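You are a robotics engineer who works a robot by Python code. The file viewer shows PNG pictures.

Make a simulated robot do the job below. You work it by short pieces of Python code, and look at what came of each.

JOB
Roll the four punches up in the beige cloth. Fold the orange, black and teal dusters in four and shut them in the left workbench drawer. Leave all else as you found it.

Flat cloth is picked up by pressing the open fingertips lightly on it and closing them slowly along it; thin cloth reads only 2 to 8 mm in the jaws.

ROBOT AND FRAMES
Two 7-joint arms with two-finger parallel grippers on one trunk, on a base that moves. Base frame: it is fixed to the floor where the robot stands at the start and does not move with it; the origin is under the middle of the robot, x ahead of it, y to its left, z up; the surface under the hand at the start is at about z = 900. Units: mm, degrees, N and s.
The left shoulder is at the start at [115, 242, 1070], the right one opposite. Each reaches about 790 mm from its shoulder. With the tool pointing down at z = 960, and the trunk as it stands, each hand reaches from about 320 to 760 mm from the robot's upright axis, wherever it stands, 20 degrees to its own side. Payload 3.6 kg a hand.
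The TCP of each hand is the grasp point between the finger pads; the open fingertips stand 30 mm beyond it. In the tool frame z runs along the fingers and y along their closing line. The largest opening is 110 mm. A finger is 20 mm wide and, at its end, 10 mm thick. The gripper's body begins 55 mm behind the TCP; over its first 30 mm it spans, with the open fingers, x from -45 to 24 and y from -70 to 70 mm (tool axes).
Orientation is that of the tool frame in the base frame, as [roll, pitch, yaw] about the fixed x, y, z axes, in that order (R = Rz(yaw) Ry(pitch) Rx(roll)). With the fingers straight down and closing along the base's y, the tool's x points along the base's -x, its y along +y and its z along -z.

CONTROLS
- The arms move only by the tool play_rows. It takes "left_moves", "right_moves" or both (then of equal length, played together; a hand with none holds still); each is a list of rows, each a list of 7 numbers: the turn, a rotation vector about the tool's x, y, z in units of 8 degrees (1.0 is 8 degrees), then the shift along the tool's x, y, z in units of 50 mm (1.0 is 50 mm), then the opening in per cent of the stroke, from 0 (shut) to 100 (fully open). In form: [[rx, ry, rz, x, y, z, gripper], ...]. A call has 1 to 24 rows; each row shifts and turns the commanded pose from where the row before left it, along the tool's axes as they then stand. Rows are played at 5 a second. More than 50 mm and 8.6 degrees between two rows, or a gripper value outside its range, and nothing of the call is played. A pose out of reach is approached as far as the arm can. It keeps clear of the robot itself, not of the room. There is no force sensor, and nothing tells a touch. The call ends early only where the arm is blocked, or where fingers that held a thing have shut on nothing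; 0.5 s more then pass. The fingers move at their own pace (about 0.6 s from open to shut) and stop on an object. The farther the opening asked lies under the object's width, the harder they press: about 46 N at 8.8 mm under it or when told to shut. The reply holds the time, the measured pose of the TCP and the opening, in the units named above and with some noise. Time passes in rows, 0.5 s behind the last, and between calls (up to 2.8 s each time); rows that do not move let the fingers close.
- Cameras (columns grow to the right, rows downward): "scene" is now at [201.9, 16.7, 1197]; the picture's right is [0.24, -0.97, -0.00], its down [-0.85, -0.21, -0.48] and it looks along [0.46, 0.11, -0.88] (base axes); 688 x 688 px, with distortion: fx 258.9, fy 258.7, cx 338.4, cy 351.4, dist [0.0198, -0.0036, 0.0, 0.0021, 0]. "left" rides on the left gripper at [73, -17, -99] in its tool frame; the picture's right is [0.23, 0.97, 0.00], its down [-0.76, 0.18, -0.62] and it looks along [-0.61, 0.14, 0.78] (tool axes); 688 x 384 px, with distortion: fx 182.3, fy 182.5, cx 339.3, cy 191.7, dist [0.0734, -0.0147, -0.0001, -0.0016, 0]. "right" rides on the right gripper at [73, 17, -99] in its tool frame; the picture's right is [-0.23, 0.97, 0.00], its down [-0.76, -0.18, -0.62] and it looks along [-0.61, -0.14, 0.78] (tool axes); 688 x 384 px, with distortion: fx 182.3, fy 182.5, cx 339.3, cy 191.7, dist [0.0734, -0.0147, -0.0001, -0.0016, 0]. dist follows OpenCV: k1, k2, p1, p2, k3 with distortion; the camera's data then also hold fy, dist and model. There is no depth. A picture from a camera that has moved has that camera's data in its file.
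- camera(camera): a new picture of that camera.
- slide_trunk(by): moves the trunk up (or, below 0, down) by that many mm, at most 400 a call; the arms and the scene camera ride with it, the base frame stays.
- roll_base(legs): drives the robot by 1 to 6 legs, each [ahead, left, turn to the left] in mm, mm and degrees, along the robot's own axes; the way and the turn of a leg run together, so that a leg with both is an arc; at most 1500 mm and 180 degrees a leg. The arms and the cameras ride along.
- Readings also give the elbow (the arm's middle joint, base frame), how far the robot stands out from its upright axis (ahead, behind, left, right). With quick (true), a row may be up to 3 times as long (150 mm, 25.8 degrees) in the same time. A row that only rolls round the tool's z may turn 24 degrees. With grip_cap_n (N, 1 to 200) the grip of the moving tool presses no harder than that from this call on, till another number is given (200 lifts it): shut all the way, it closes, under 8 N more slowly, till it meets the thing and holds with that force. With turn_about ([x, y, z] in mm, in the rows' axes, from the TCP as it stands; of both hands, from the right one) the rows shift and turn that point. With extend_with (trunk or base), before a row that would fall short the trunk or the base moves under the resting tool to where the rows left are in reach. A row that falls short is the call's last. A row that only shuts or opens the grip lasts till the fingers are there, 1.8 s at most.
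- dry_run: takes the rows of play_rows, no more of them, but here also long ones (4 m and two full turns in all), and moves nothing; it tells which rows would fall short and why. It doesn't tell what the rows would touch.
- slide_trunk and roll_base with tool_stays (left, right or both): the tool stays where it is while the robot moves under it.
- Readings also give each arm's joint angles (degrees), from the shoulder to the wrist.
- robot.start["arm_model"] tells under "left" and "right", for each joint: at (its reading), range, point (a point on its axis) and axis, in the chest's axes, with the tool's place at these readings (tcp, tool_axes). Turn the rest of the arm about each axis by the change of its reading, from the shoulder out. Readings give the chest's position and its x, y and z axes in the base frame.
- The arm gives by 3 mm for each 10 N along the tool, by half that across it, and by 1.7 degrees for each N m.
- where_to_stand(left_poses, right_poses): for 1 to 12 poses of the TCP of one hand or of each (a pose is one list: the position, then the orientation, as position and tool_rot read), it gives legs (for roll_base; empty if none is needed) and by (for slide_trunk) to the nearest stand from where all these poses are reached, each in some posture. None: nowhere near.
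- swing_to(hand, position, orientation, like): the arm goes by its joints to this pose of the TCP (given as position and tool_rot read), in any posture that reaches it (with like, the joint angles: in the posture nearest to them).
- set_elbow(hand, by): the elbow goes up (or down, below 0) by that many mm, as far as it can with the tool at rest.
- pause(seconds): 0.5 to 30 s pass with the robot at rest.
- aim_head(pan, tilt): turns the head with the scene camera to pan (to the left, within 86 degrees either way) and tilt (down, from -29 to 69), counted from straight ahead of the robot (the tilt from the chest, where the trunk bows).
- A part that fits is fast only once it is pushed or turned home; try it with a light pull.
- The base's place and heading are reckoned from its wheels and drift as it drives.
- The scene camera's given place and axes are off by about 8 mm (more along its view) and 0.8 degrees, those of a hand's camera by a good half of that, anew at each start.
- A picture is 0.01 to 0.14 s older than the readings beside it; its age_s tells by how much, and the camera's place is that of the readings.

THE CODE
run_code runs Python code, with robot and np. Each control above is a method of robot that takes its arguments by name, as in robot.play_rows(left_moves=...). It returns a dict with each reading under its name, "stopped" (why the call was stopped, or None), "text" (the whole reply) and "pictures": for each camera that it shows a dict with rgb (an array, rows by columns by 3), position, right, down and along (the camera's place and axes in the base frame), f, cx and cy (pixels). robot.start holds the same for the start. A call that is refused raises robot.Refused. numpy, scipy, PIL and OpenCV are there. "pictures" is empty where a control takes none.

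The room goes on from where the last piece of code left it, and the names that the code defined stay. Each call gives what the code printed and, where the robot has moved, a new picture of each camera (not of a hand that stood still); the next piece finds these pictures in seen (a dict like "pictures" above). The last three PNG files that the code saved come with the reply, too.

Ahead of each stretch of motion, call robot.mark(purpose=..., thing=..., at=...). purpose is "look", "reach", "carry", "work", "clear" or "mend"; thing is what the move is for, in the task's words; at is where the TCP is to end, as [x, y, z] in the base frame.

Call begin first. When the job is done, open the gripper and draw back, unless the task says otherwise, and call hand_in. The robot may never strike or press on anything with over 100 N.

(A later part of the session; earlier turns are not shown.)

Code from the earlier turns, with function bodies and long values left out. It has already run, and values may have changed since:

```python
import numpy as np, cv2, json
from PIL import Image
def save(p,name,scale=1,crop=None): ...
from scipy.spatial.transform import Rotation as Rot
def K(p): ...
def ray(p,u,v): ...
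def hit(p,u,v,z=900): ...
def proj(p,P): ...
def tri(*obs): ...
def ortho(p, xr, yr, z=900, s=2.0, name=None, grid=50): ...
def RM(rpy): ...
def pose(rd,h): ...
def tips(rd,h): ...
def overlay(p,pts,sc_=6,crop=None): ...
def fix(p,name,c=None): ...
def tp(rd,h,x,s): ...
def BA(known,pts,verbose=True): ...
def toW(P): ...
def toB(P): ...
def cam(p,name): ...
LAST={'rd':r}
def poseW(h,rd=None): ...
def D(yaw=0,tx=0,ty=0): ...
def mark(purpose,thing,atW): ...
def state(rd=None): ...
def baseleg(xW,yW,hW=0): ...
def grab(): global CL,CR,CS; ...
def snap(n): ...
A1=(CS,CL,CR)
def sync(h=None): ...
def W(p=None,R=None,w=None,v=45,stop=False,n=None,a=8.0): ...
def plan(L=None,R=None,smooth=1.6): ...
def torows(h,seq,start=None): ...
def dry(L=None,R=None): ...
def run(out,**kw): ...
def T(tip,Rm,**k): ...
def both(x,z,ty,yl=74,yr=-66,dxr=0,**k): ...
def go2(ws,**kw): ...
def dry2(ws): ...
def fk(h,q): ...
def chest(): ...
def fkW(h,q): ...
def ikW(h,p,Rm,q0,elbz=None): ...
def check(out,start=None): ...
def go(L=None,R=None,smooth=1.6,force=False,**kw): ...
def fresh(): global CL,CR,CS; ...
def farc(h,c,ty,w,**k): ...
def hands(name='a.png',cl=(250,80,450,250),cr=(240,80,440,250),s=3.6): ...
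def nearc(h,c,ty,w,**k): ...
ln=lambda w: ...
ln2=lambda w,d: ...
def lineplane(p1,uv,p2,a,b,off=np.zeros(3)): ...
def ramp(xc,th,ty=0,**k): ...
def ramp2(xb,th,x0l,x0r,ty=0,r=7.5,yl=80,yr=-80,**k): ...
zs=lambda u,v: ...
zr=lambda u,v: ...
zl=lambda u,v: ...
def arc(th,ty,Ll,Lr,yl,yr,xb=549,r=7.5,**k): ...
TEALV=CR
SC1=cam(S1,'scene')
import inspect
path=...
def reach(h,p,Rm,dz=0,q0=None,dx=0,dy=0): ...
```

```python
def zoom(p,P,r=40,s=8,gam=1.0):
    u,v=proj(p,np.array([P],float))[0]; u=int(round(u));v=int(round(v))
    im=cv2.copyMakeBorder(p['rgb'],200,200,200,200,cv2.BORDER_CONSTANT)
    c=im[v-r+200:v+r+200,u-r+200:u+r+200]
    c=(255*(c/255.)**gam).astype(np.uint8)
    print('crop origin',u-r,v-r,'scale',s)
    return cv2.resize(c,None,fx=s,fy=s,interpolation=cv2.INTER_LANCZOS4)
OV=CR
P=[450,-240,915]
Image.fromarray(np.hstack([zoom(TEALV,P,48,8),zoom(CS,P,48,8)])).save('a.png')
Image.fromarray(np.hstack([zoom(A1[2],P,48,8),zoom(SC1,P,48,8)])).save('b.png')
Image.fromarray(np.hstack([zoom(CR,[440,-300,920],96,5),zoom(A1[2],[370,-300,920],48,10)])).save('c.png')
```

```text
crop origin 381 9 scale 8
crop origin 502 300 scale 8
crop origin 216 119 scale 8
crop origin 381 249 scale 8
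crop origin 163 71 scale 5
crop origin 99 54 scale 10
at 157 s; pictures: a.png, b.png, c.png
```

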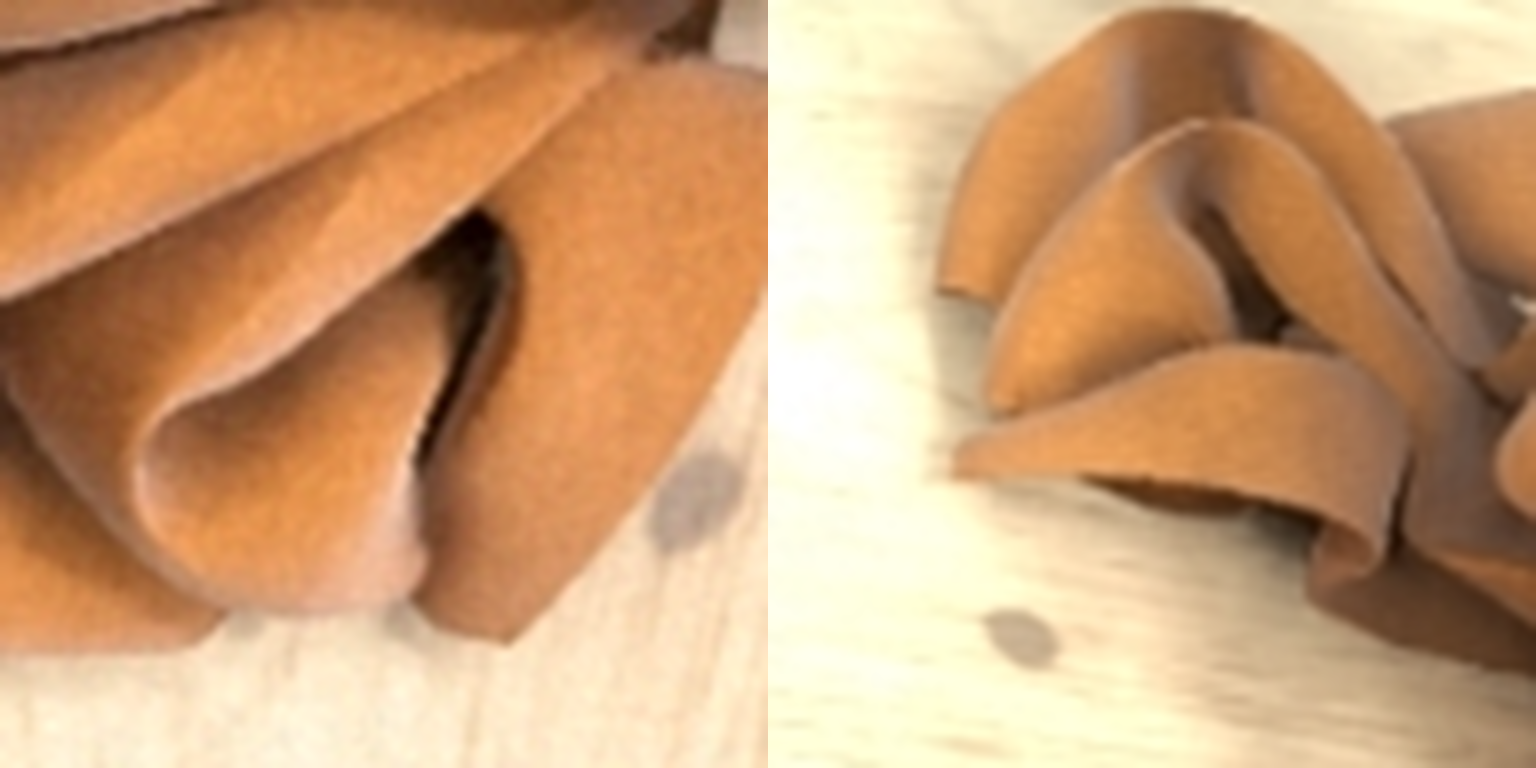

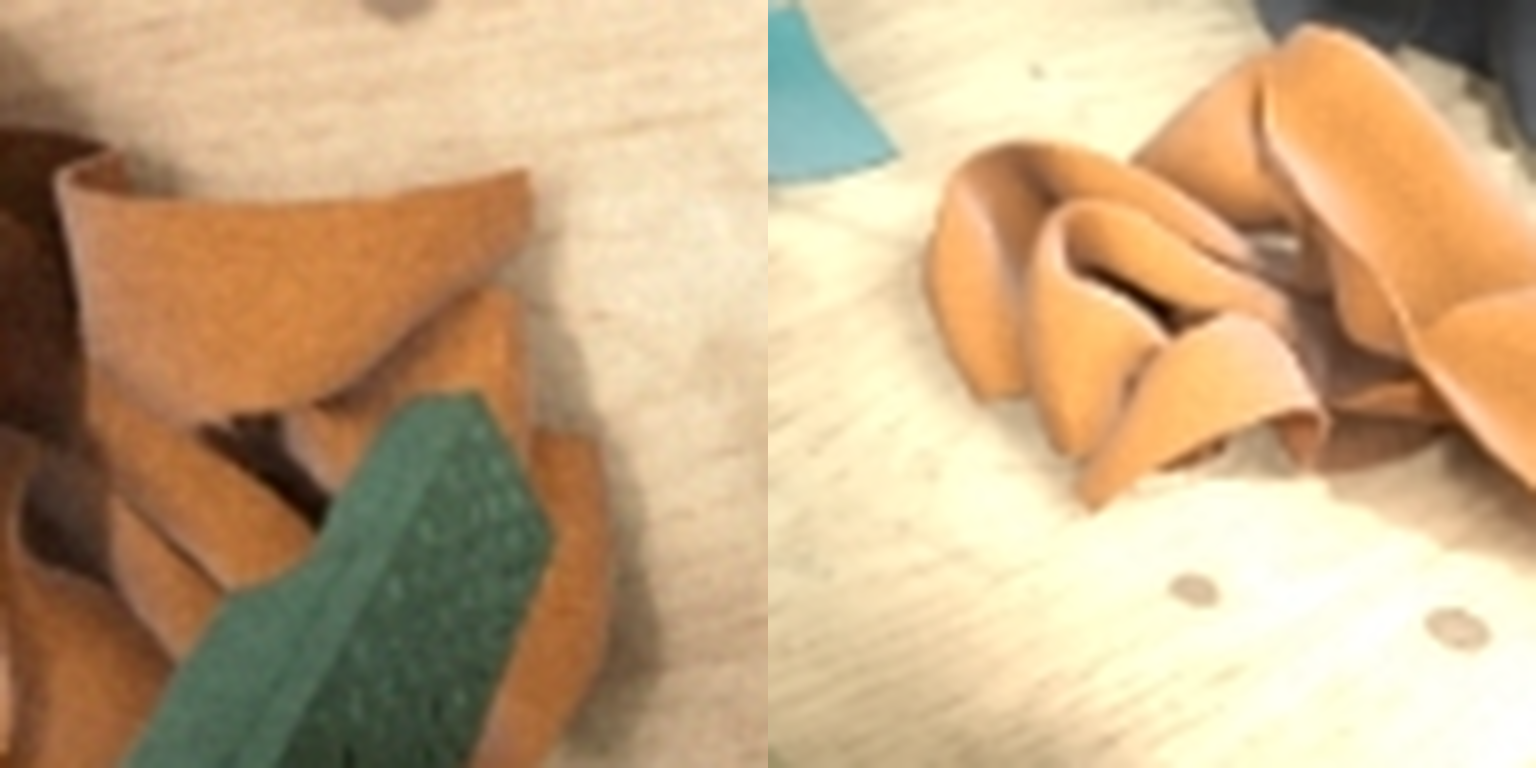

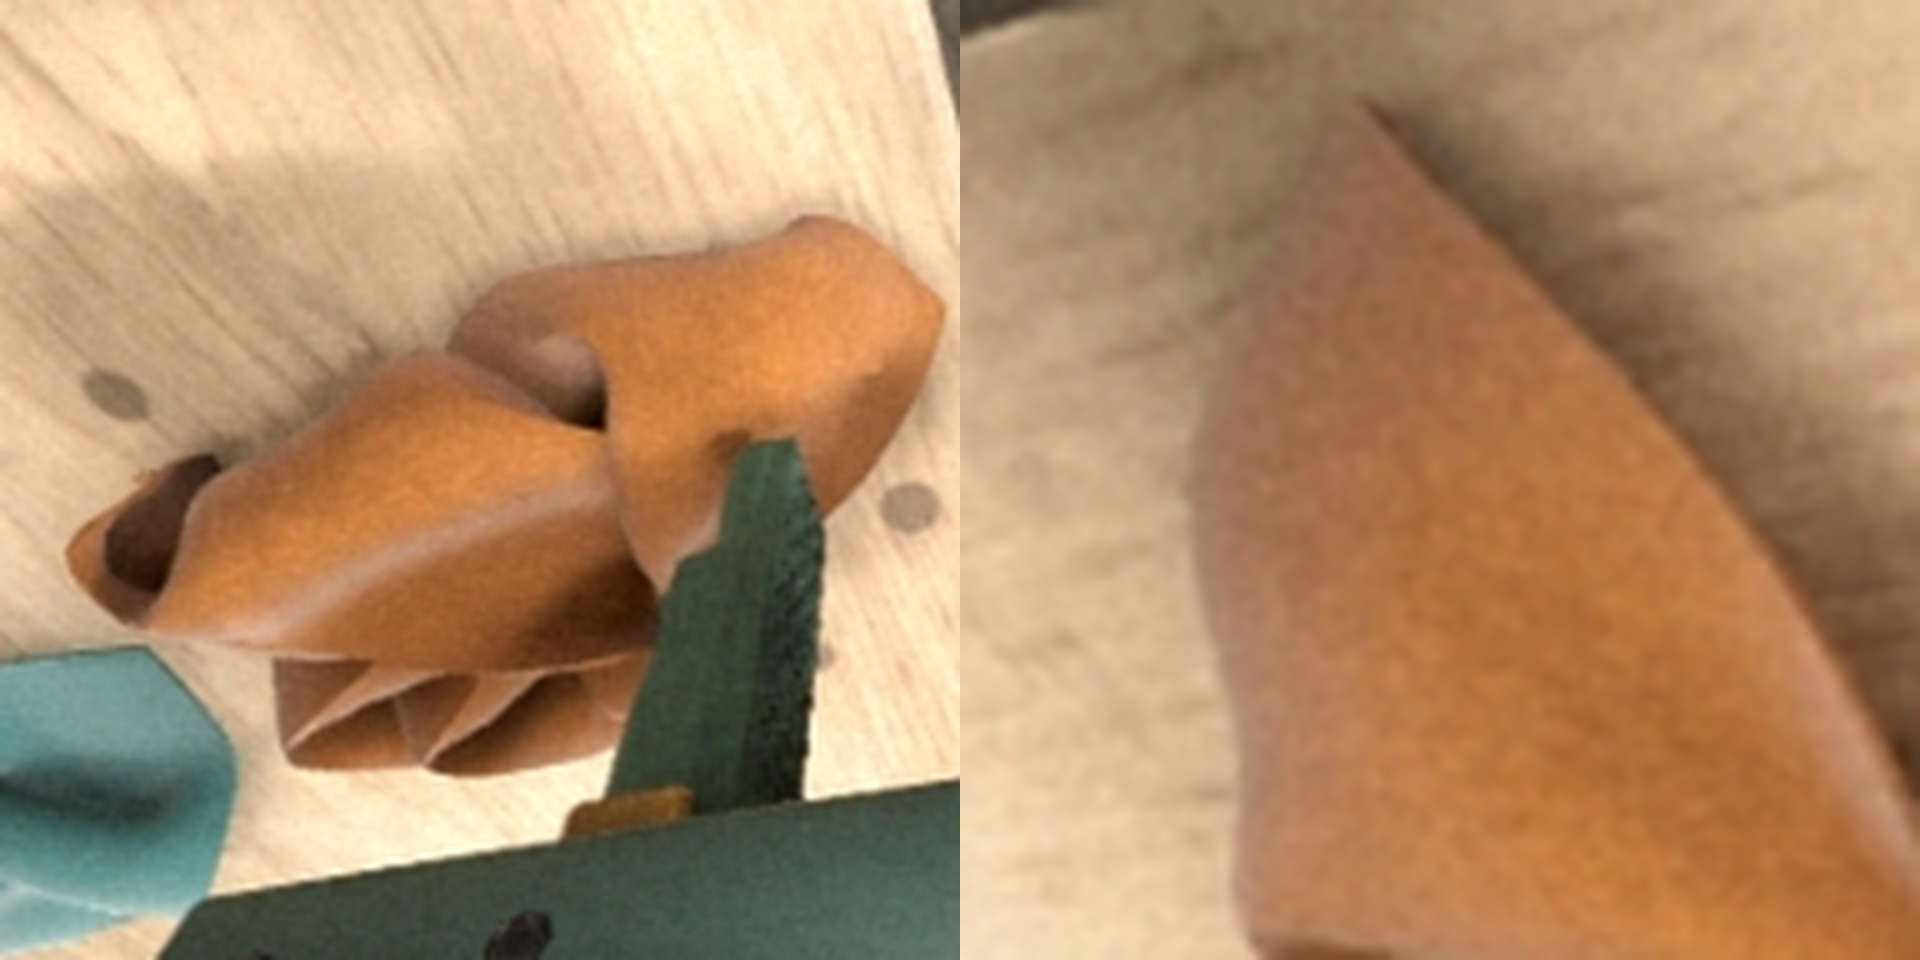

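```python
def curve3(p1,pts1,p2,poly2):
    out=[]
    poly2=np.array(poly2,float)
    dense=np.vstack([np.linspace(a,b,30) for a,b in zip(poly2[:-1],poly2[1:])])
    for uv in pts1:
        o,d=ray(p1,*uv); ts=np.arange(40,900,0.5); P=o+ts[:,None]*d; ok=P[:,2]>885; P=P[ok]
        q=proj(p2,P); dist=np.linalg.norm(q[:,None]-dense[None],axis=2).min(1); i=dist.argmin()
        out.append(np.r_[P[i],dist[i]])
    return np.array(out)
cs=lambda x,y:(502+(x-768)/8,300+y/8); tv=lambda x,y:(381+x/8,9+y/8); a1=lambda x,y:(216+x/8,119+y/8)
hemS=[cs(955,478),cs(1020,478),cs(1100,476),cs(1200,485),cs(1320,515),cs(1385,555)]
hemT=[tv(510,645),tv(580,560),tv(640,480),tv(710,380),tv(768,290),(479,33),(480.5,21)]
print(curve3(CS,hemS,TEALV,hemT))
print(curve3(A1[2],[a1(528,172),a1(400,193),a1(260,203),a1(130,200),a1(62,185)],TEALV,hemT))
print(tri((CS,*cs(955,478)),(TEALV,*tv(510,645))),tri((CS,*cs(960,445)),(TEALV,*tv(440,632))))
print(TEALV['position'],A1[2]['position'],CS['position'])
print('A',tri((CR,163+945/5,71+312/5),(A1[2],140,64)),tri((CR,163+945/5,71+312/5),(CS,625.4,434.6)))
```

```text
[[ 429.5 -207.5  909.9    0.1]
 [ 427.2 -213.7  915.     0.3]
 [ 425.  -221.3  920.9    0.1]
 [ 421.3 -231.1  926.4    0.1]
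 [ 416.8 -244.9  928.4    0.2]
 [ 414.4 -256.5  923.5    2.2]]
[[ 427.6 -209.8  910.7    0.2]
 [ 423.6 -222.3  919.9    0.1]
 [ 418.9 -235.2  927.     0.2]
 [ 415.8 -250.8  925.3    0.2]
 [ 412.6 -257.6  924.9    6.9]]
(array([ 429.6, -207.3,  909.9]), [0.2, 0.2]) (array([ 437.8, -210.8,  908.2]), [0.4, 0.4])
[ 529.2 -271.  1136.8] [ 366.7 -132.3 1092.2] [ 215.6    5.  1198.7]
A (array([ 345.6, -297.1,  902.5]), [0.2, 0.2]) (array([ 346.9, -296.4,  902.1]), [1.5, 1.5])
at 157 s; pictures: none, as the robot has not moved
```

```python
def tipsW(h,pose=None,w=None):
    p,Rm=pose or poseW(h); w=LAST['rd'][h+'_gripper_width'] if w is None else w
    out=[]
    for s in(1,-1):
        out.append(np.array([p+Rm@np.array([x,s*(w/2+y),30]) for x,y in((10,0),(-10,0),(-10,10),(10,10))]))
    return out
def draw(p,crop,s,polys=(),pts=(),gam=1.0):
    im=cv2.copyMakeBorder(p['rgb'],300,300,300,300,cv2.BORDER_CONSTANT)[crop[1]+300:crop[3]+300,crop[0]+300:crop[2]+300]
    im=(255*(im/255.)**gam).astype(np.uint8)
    im=cv2.resize(im,None,fx=s,fy=s,interpolation=cv2.INTER_CUBIC)
    f=lambda P:((proj(p,np.array(P,float))-crop[:2]+0.5)*s).astype(np.int32)
    for P in polys: cv2.polylines(im,[f(P)],True,(255,0,255),1,cv2.LINE_AA)
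    for P in pts: cv2.circle(im,tuple(int(v) for v in f([P])[0]),4,(255,0,0),1,cv2.LINE_AA)
    return im
tp=tipsW('right')
Image.fromarray(np.hstack([draw(CR,(290,110,410,230),6,tp),draw(CS,(568,340,688,460),6,tp)])).save('a.png')
Rg=Rot.from_euler('z',-19,degrees=True).as_matrix()@D(90,0,-20)
tip=np.array([429.,-219,908])
tp=tipsW('right',(tip-30*Rg[:,2],Rg),24)
print(tp)
Image.fromarray(np.hstack([draw(TEALV,(381,9,477,105),8,tp),draw(CS,(502,300,598,396),8,tp)])).save('b.png')
```

```text
[array([[ 415.1, -224.8,  903.9],
       [ 421.6, -205.9,  903.9],
       [ 412.7, -202.8,  900.5],
       [ 406.2, -221.7,  900.5]]), array([[ 436.4, -232.1,  912.1],
       [ 442.9, -213.2,  912.1],
       [ 451.8, -216.3,  915.5],
       [ 445.3, -235.2,  915.5]])]
at 157 s; pictures: a.png, b.png
```

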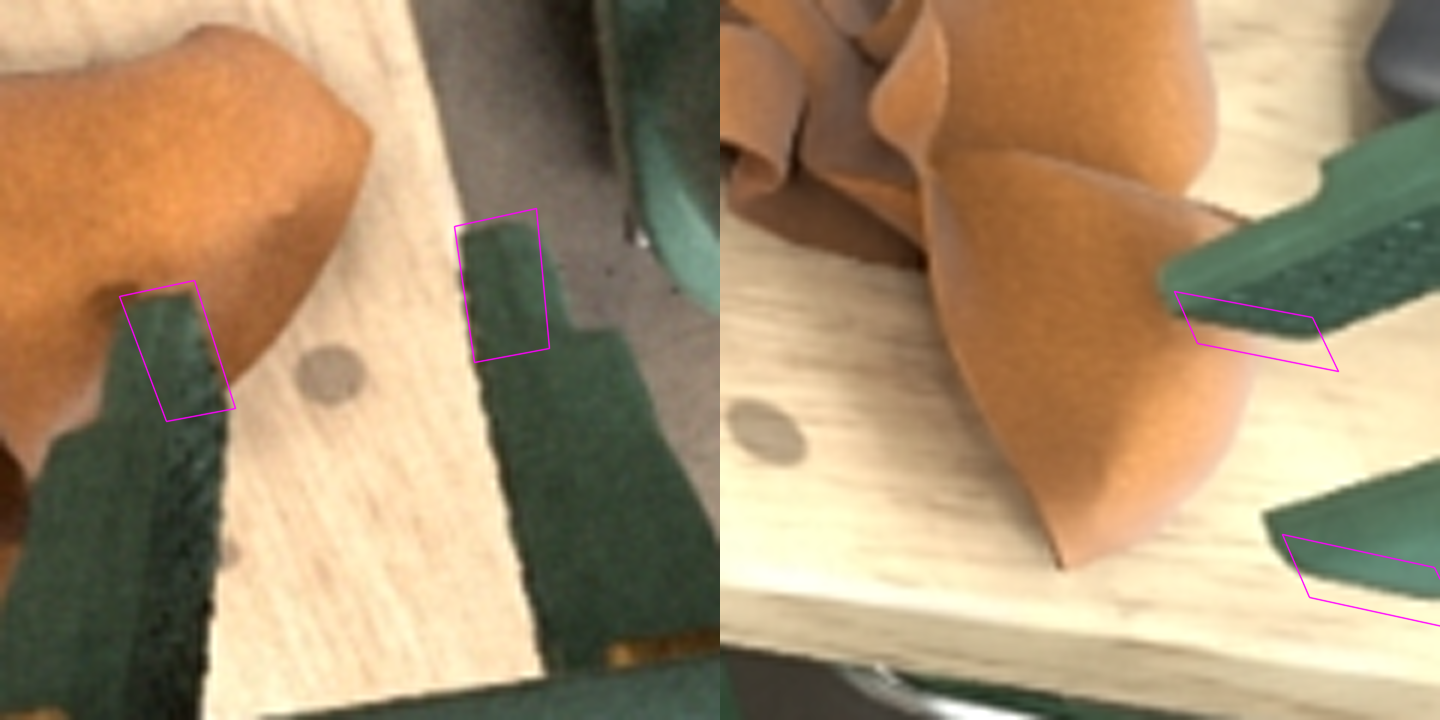

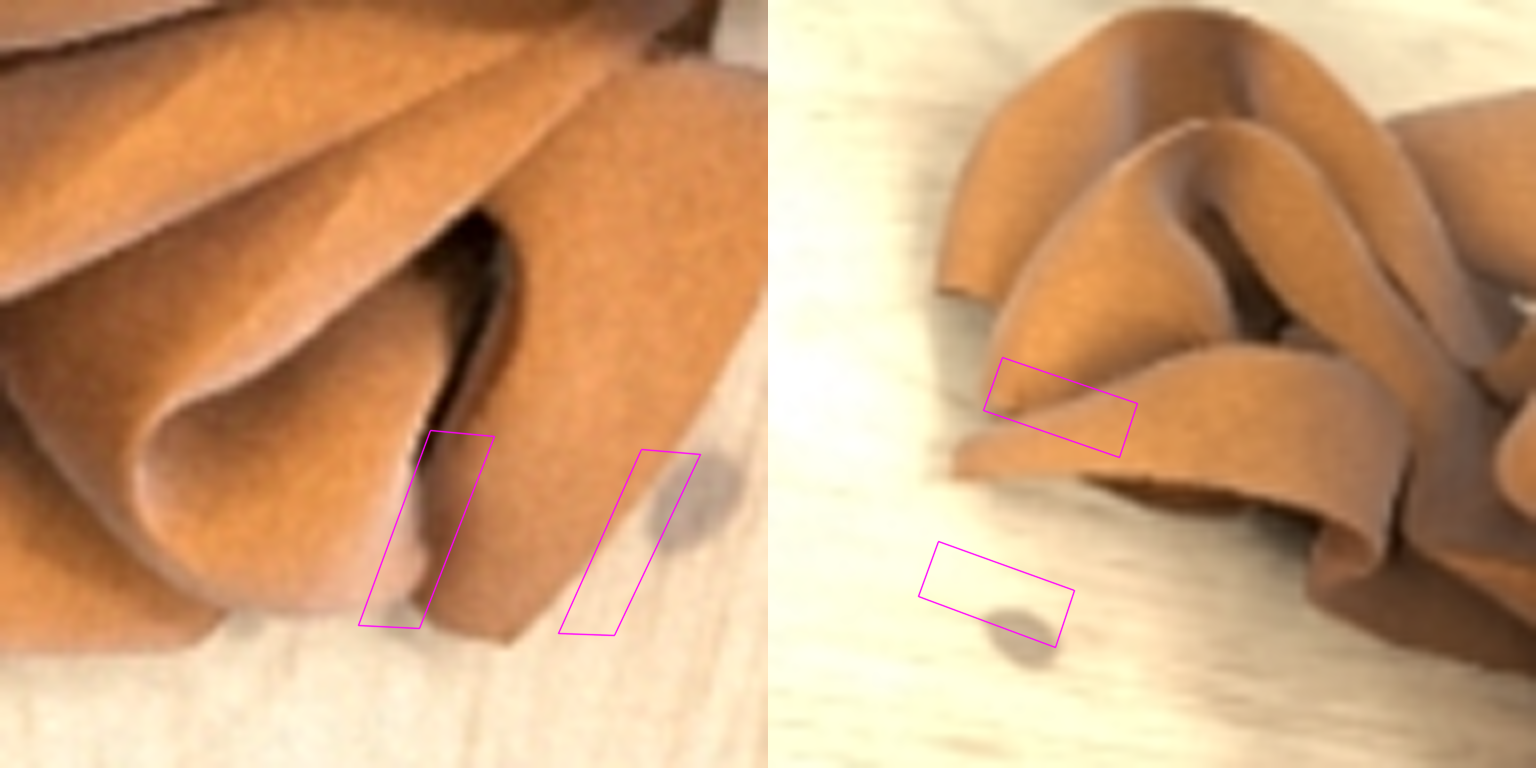

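```python
tip=np.array([426.5,-218.5,909.])
mark('reach','corner of the orange duster',tip-30*Rg[:,2])
go(R=[T([385,-245,966],D(78,0,-10),w=26),T(tip-38*Rg[:,2],Rg,w=24,v=30),T(tip,Rg,w=24,v=20)])
fresh()
tp=tipsW('right')
Image.fromarray(np.hstack([draw(CR,(290,110,410,230),6,tp),draw(CS,(480,290,600,410),6,tp)])).save('a.png')
```

```text
right [ 417.2 -215.2  937.1] err [ 0.4 -0.1 -0.1] rot 0.2 w 24.3 rows 5 q [122, 54, -96, 143, -134, 113, 159]
at 159 s; pictures: scene, right, a.png
```

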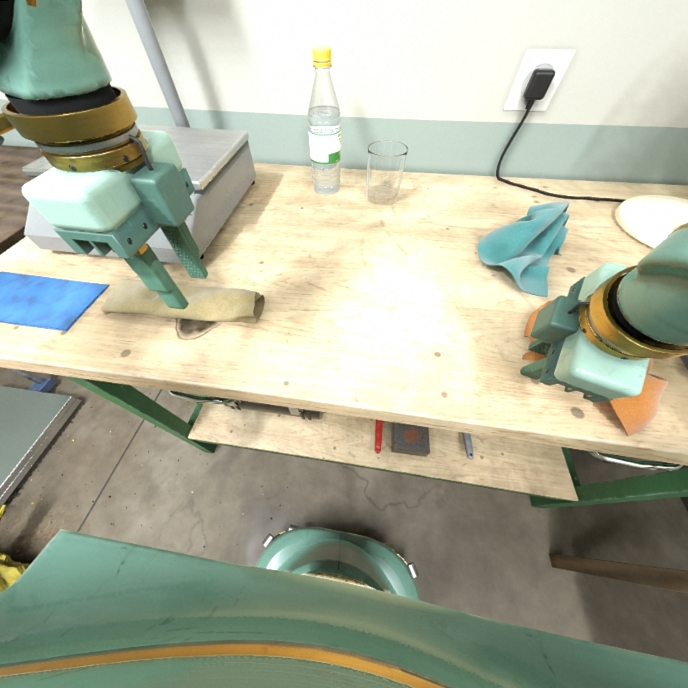

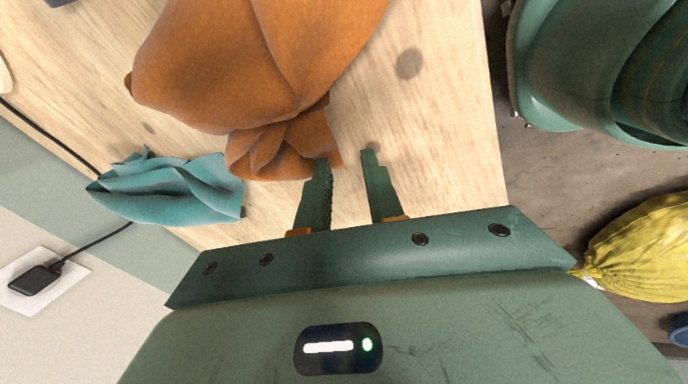

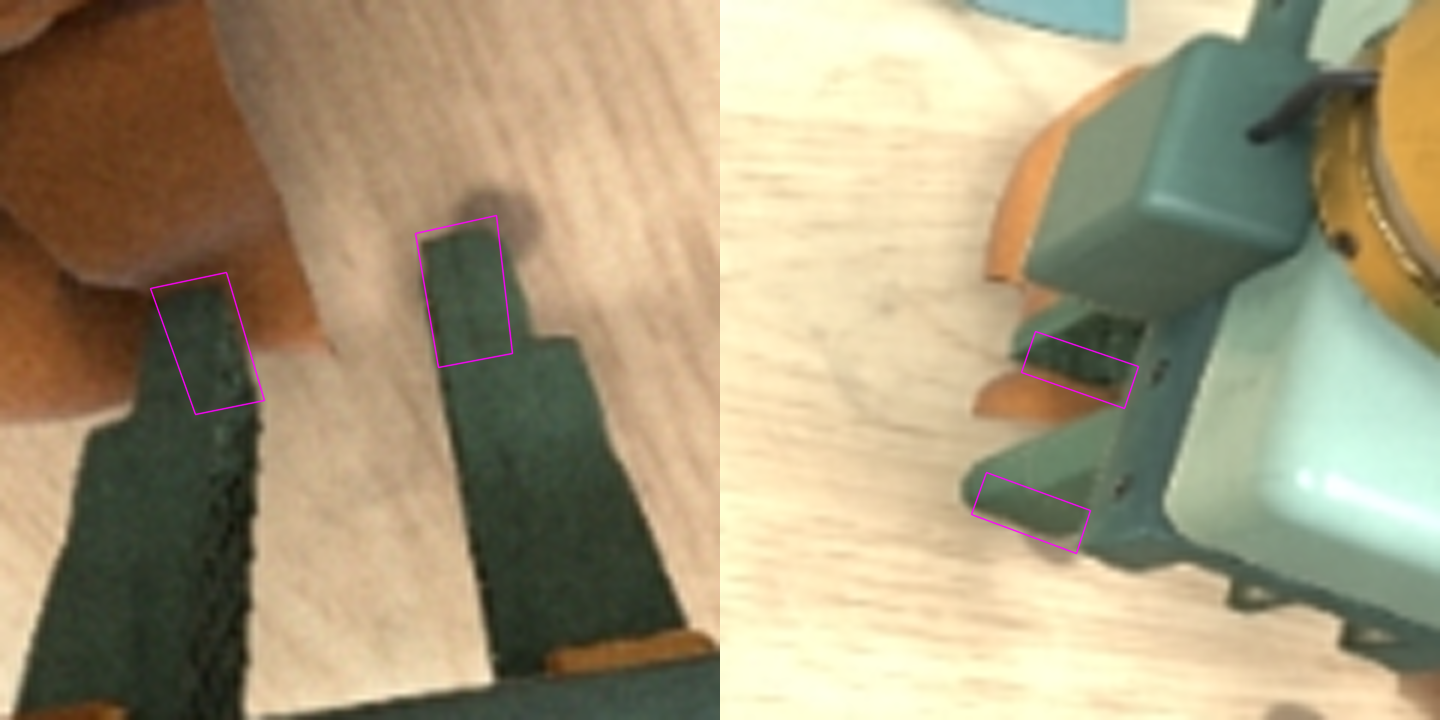

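```python
t2=np.array([431,-220.5,904.5])
go(R=[T(tip+(t2-tip)*f,Rg,w=w,n=1) for f,w in((.3,17),(.55,11),(.8,6),(1,0))]+[W(n=2)],smooth=0)
fresh()
tp=tipsW('right')
Image.fromarray(np.hstack([draw(CR,(290,110,410,230),6,tp),draw(CS,(480,290,600,410),6,tp)])).save('a.png')
```

```text
right [ 421.1 -217.7  932.4] err [-0.2 -0.5 -0.3] rot 0.4 w 0.0 rows 6 q [121, 54, -97, 142, -136, 112, 159]
at 160 s; pictures: scene, right, a.png
```

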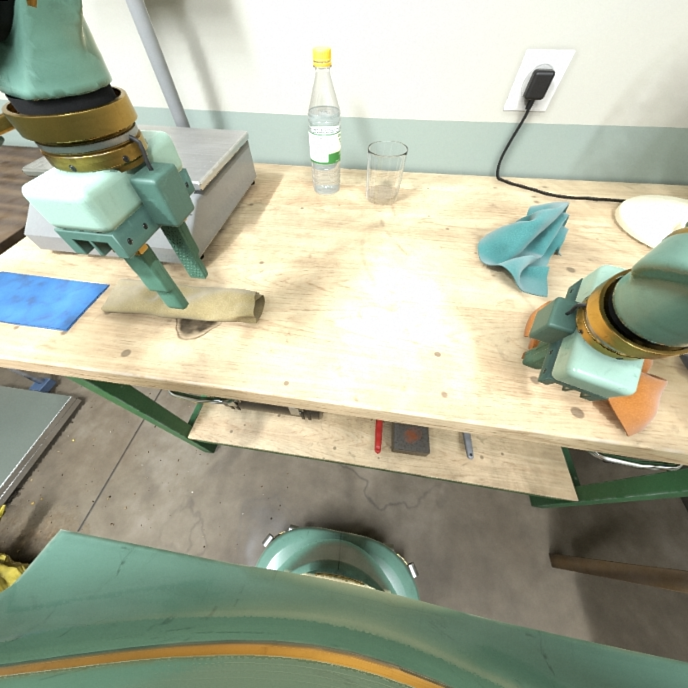

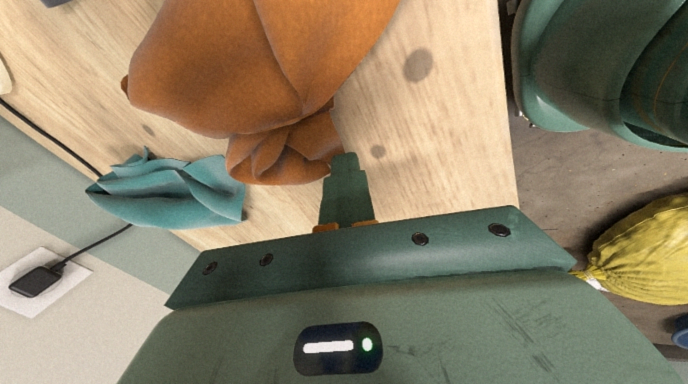

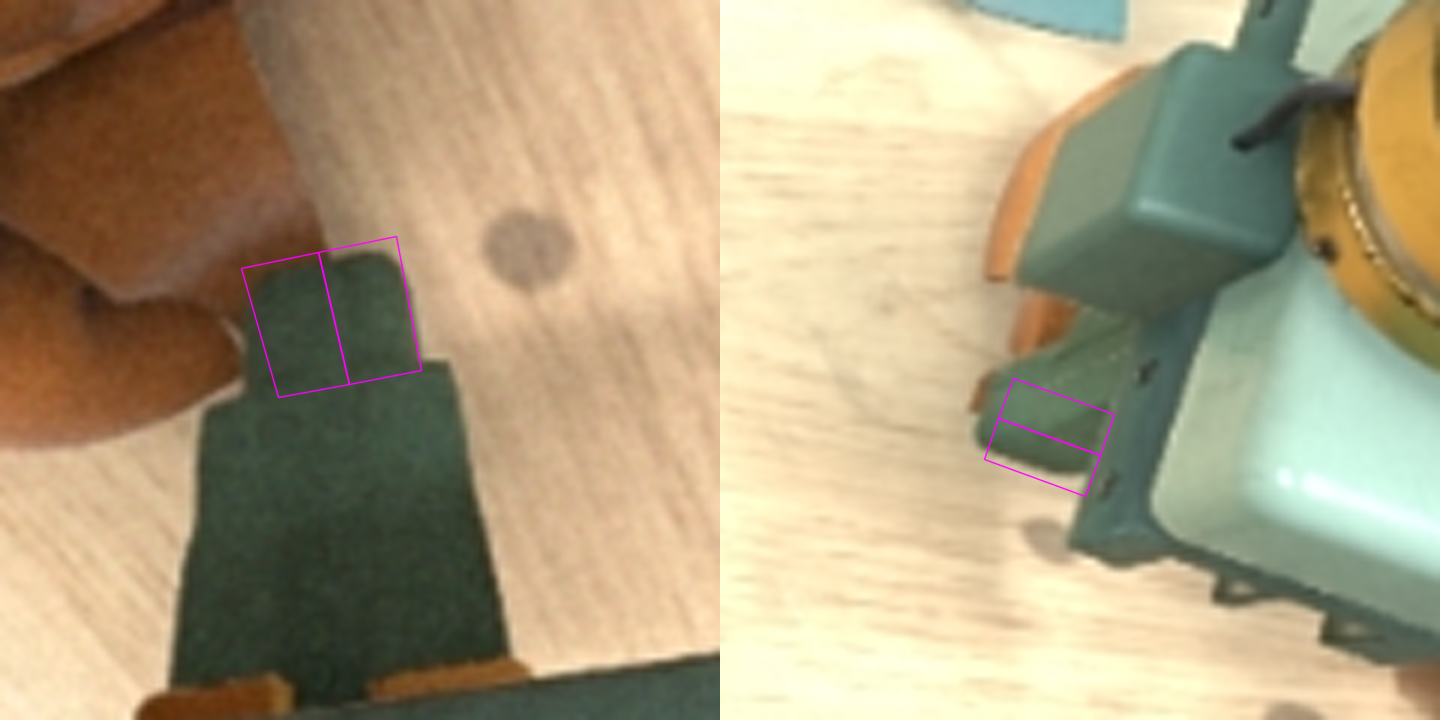

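```python
mark('mend','corner of the orange duster',[438,-222,931])
Rv=Rot.from_euler('z',-19,degrees=True).as_matrix()@D(90,0,2)
c=np.array([438.,-221.5,905])
go(R=[T(c,Rv,w=23,stop=True),W(n=1,stop=True),T([438,-221.5,900.5],Rv,w=23,n=1)])
fresh()
tp=tipsW('right')
Image.fromarray(np.hstack([draw(CR,(290,110,410,230),6,tp),draw(CS,(480,290,600,410),6,tp)])).save('a.png')
```

```text
right [ 439.2 -221.3  934.1] err [0.2 0.5 3.6] rot 0.3 w 22.9 rows 5 q [117, 55, -93, 124, -115, 112, 142]
at 161 s; pictures: scene, right, a.png
```

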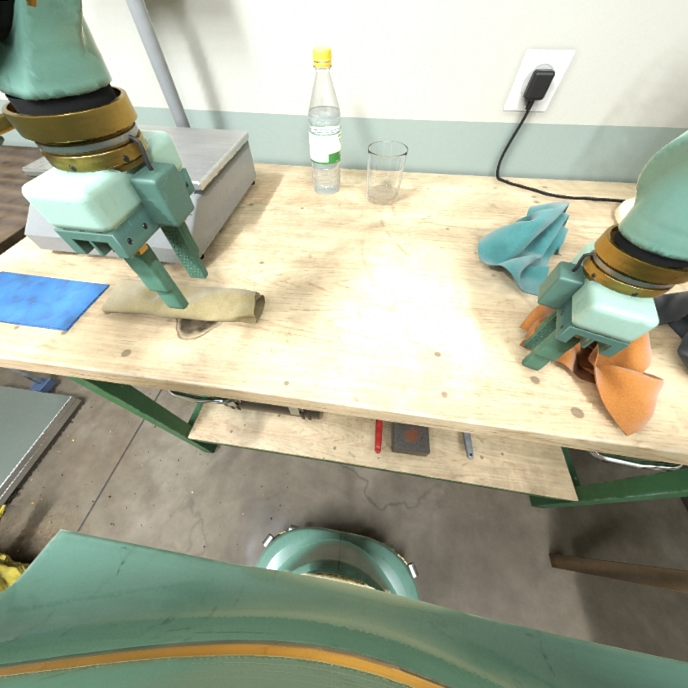

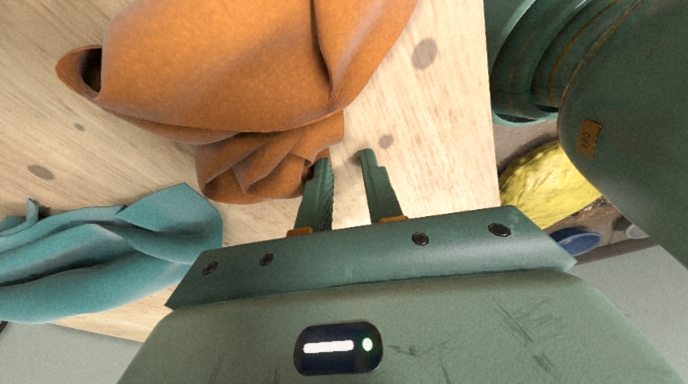

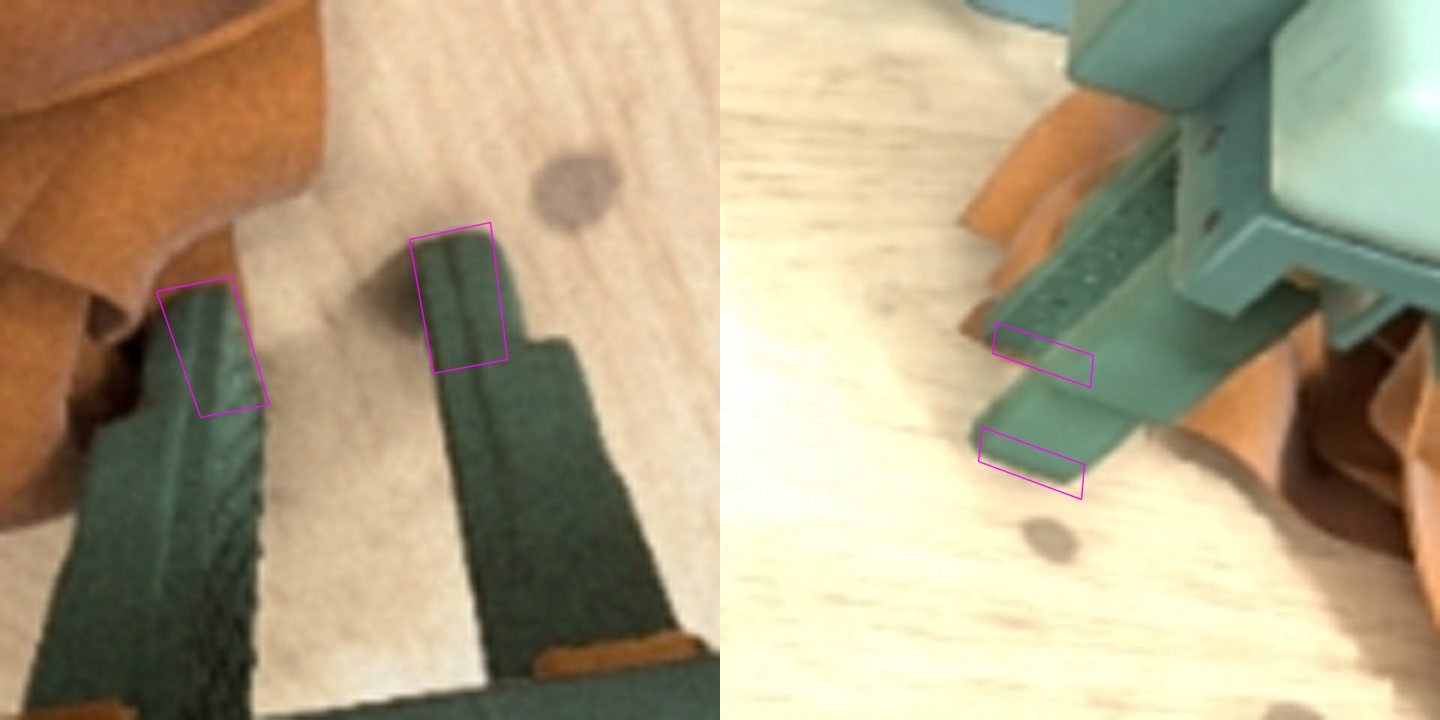

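```python
u=np.array([np.cos(np.radians(-19)),np.sin(np.radians(-19)),0])
c0=np.array([438,-221.5,0]); c1=c0+19*u
go(R=[T(c0+[0,0,911],Rv,w=23,stop=True),T(c1+[0,0,911],Rv,w=27,stop=True,n=2),T(c1+[0,0,901.5],Rv,n=1)])
fresh()
tp=tipsW('right')
Image.fromarray(np.hstack([draw(CR,(290,110,410,230),6,tp),draw(CS,(480,290,600,410),6,tp)])).save('a.png')
```

```text
right [ 457.2 -227.7  934.7] err [0.3 0.4 3.2] rot 0.2 w 26.8 rows 4 q [118, 54, -94, 120, -116, 112, 138]
at 163 s; pictures: scene, right, a.png
```

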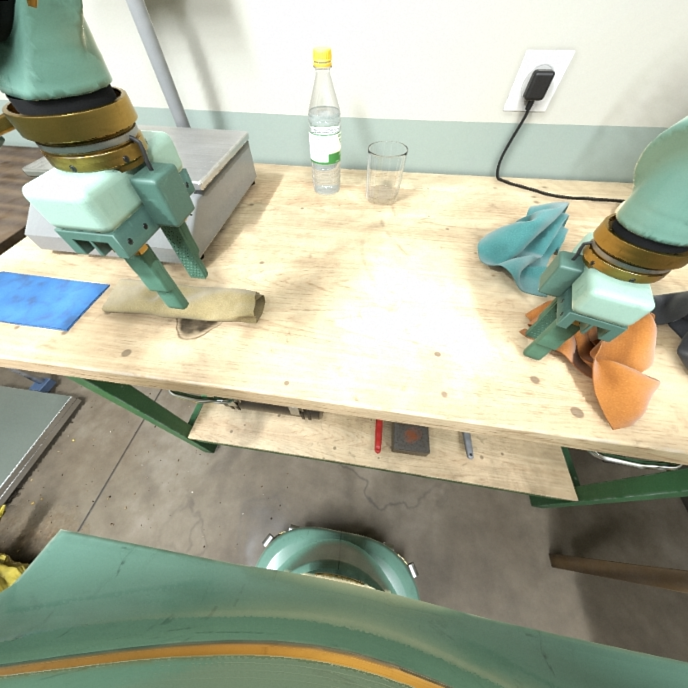

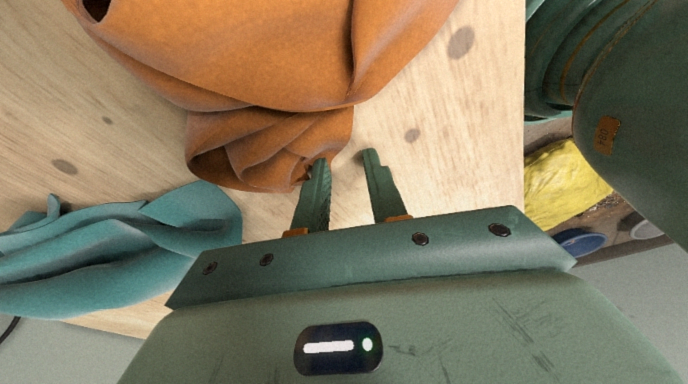

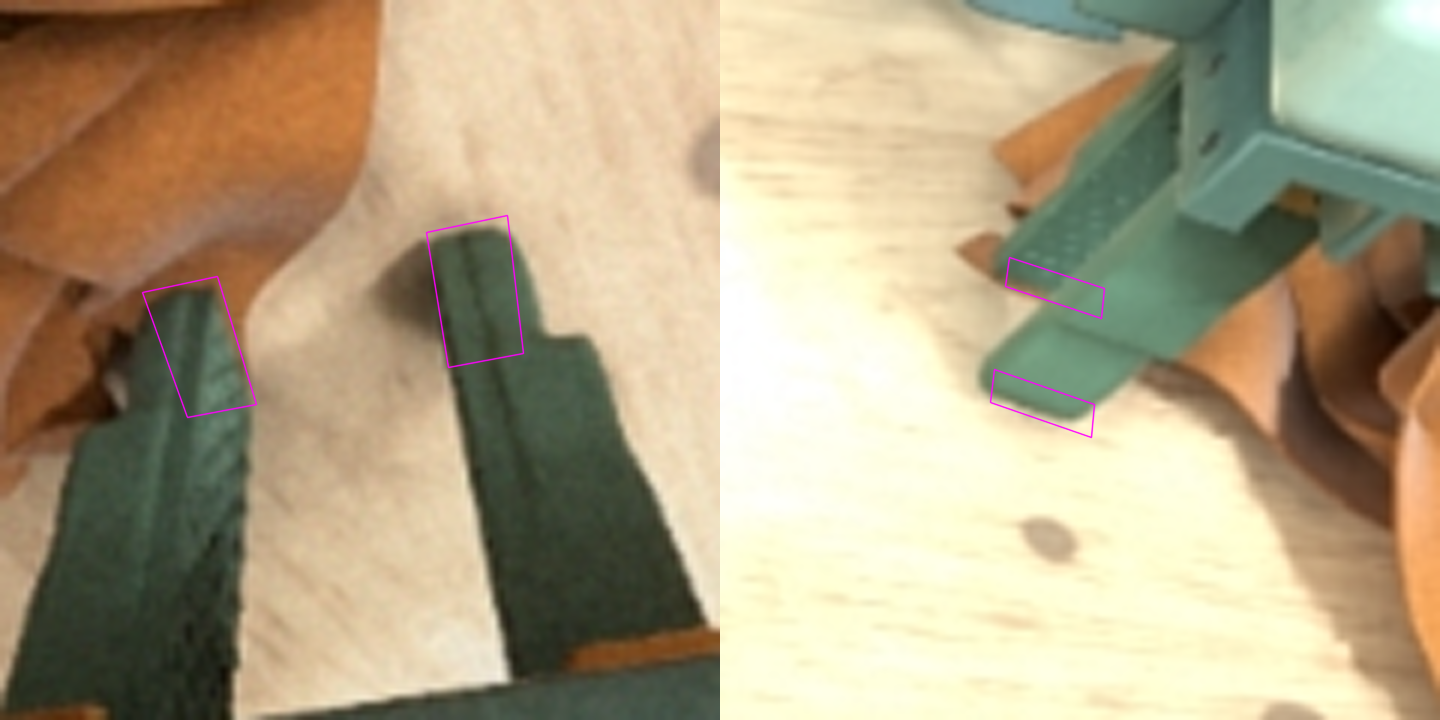

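```python
mark('mend','corner of the orange duster',[400,-110,932])
go(R=[T([400,-110,902],Rv,v=48)])
fresh()
tp=tipsW('right')
Image.fromarray(np.hstack([draw(CR,(260,60,440,240),4,tp),draw(CS,(430,260,610,440),4,tp)])).save('a.png')
```

```text
right [ 401.6 -110.7  934.1] err [ 0.7 -0.3  2.1] rot 0.8 w 27.1 rows 3 q [114, 35, -88, 126, -115, 111, 165]
at 164 s; pictures: scene, right, a.png
```

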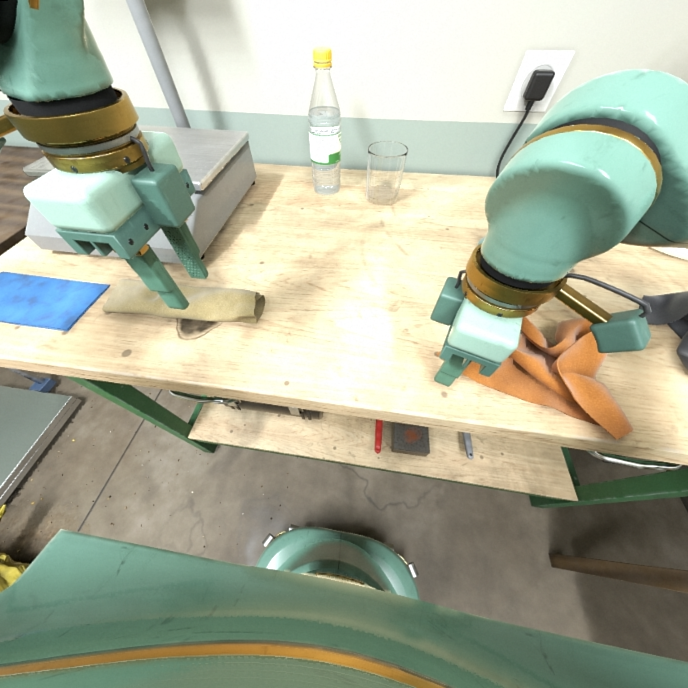

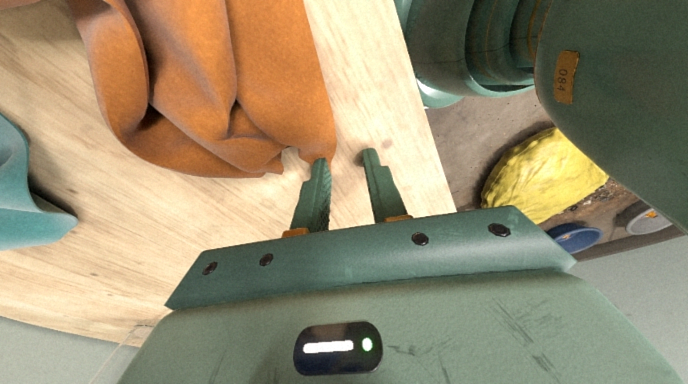

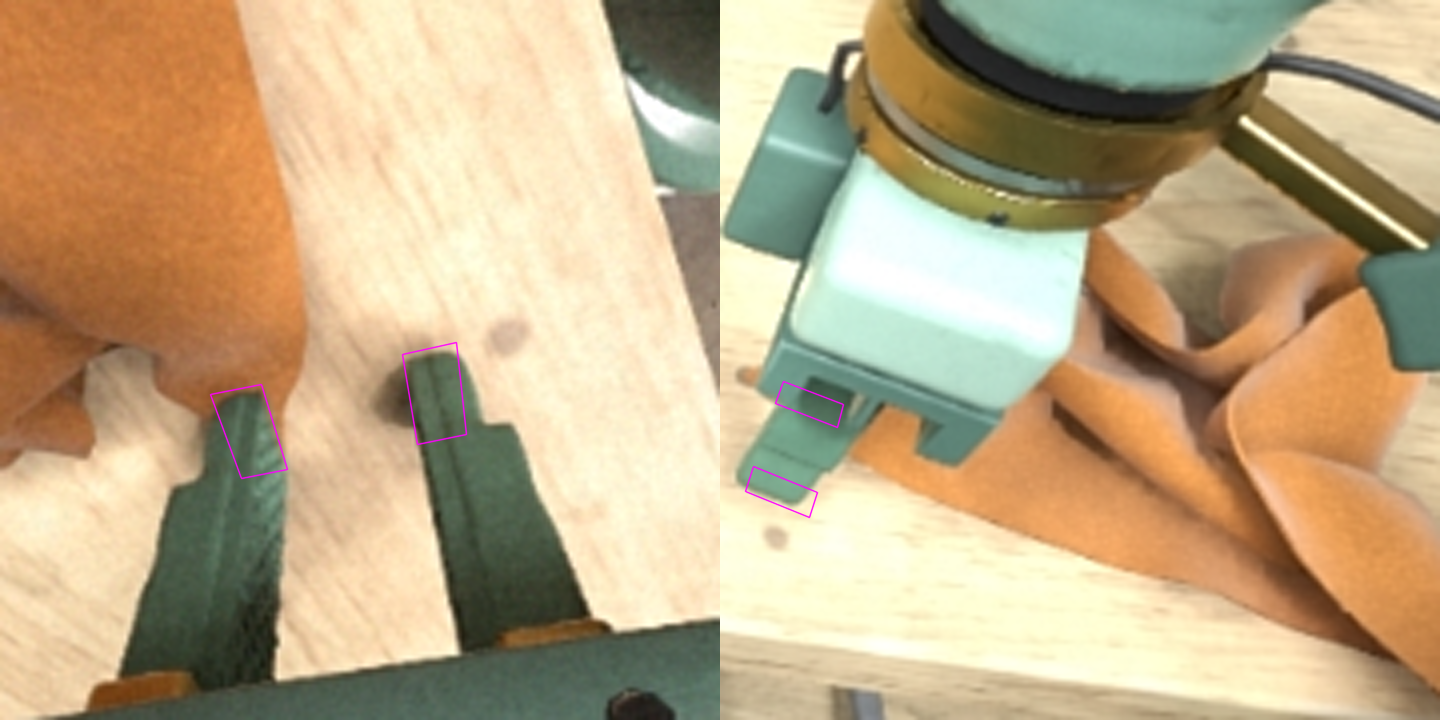

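```python
mark('reach','corner of the orange duster',[408,-122,931])
go(R=[T([402,-112,935],Rv)])
fresh()
tp=tipsW('right')
Image.fromarray(np.hstack([draw(CR,(250,60,410,220),5,tp),draw(CS,(410,280,570,440),5,tp)])).save('a.png')
```

```text
right [ 402.7 -112.1  964.9] err [-0.3  0.3 -0.1] rot 0.1 w 26.8 rows 1 q [117, 35, -85, 125, -111, 114, 162]
at 165 s; pictures: scene, right, a.png
```

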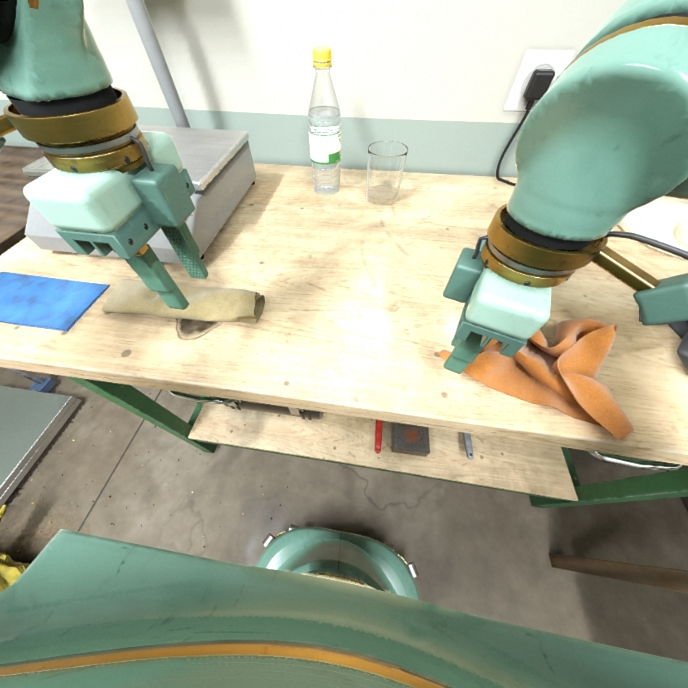

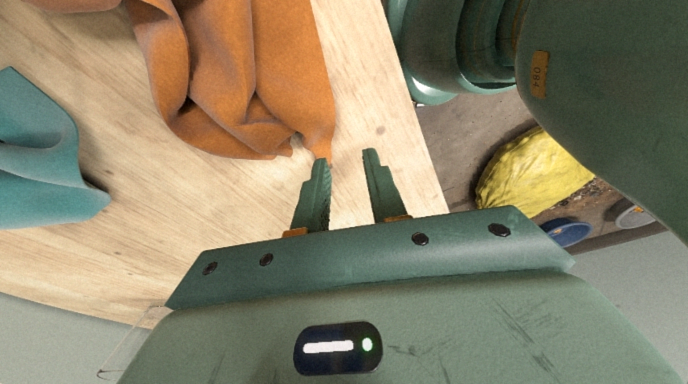

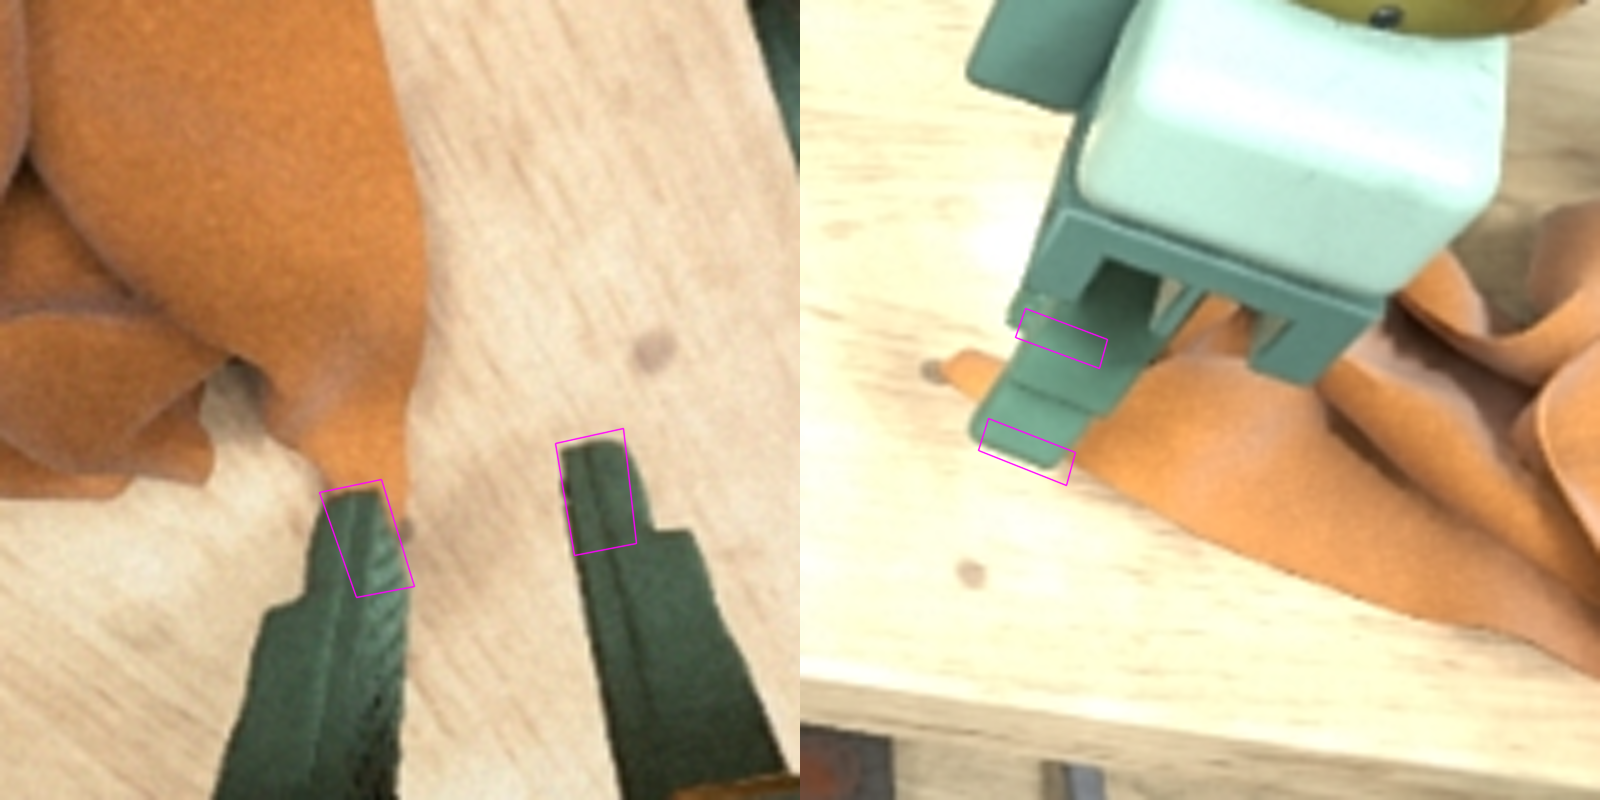

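```python
print(hit(CS,438.4,353.2,902),hit(CS,444,350,902))
for x,y in((408,515),(405,440),(412,390),(428,300),(320,485),(305,455),(265,425)):
    print((x,y),hit(CR,250+x/5-.5,60+y/5-.5,903))
print(tri((CR,250+405/5,60+527/5),(CS,410+133/5,280+373/5)))
ortho(CR,(330,600),(-380,-60),903,2.5,'a.png');ortho(CS,(330,600),(-380,-60),903,2.5,'b.png')
```

```text
[ 429.2 -100.4  902. ] [ 435.6 -108.3  902. ]
(408, 515) [ 421.1 -103.7  903. ]
(405, 440) [ 412.9 -117.   903. ]
(412, 390) [ 406.6 -124.2  903. ]
(428, 300) [ 395.8 -135.6  903. ]
(320, 485) [ 431.6 -118.2  903. ]
(305, 455) [ 430.2 -124.6  903. ]
(265, 425) [ 432.7 -133.1  903. ]
(array([425.5, -98.8, 900.5]), [1.8, 1.8])
at 165 s; pictures: a.png, b.png
```

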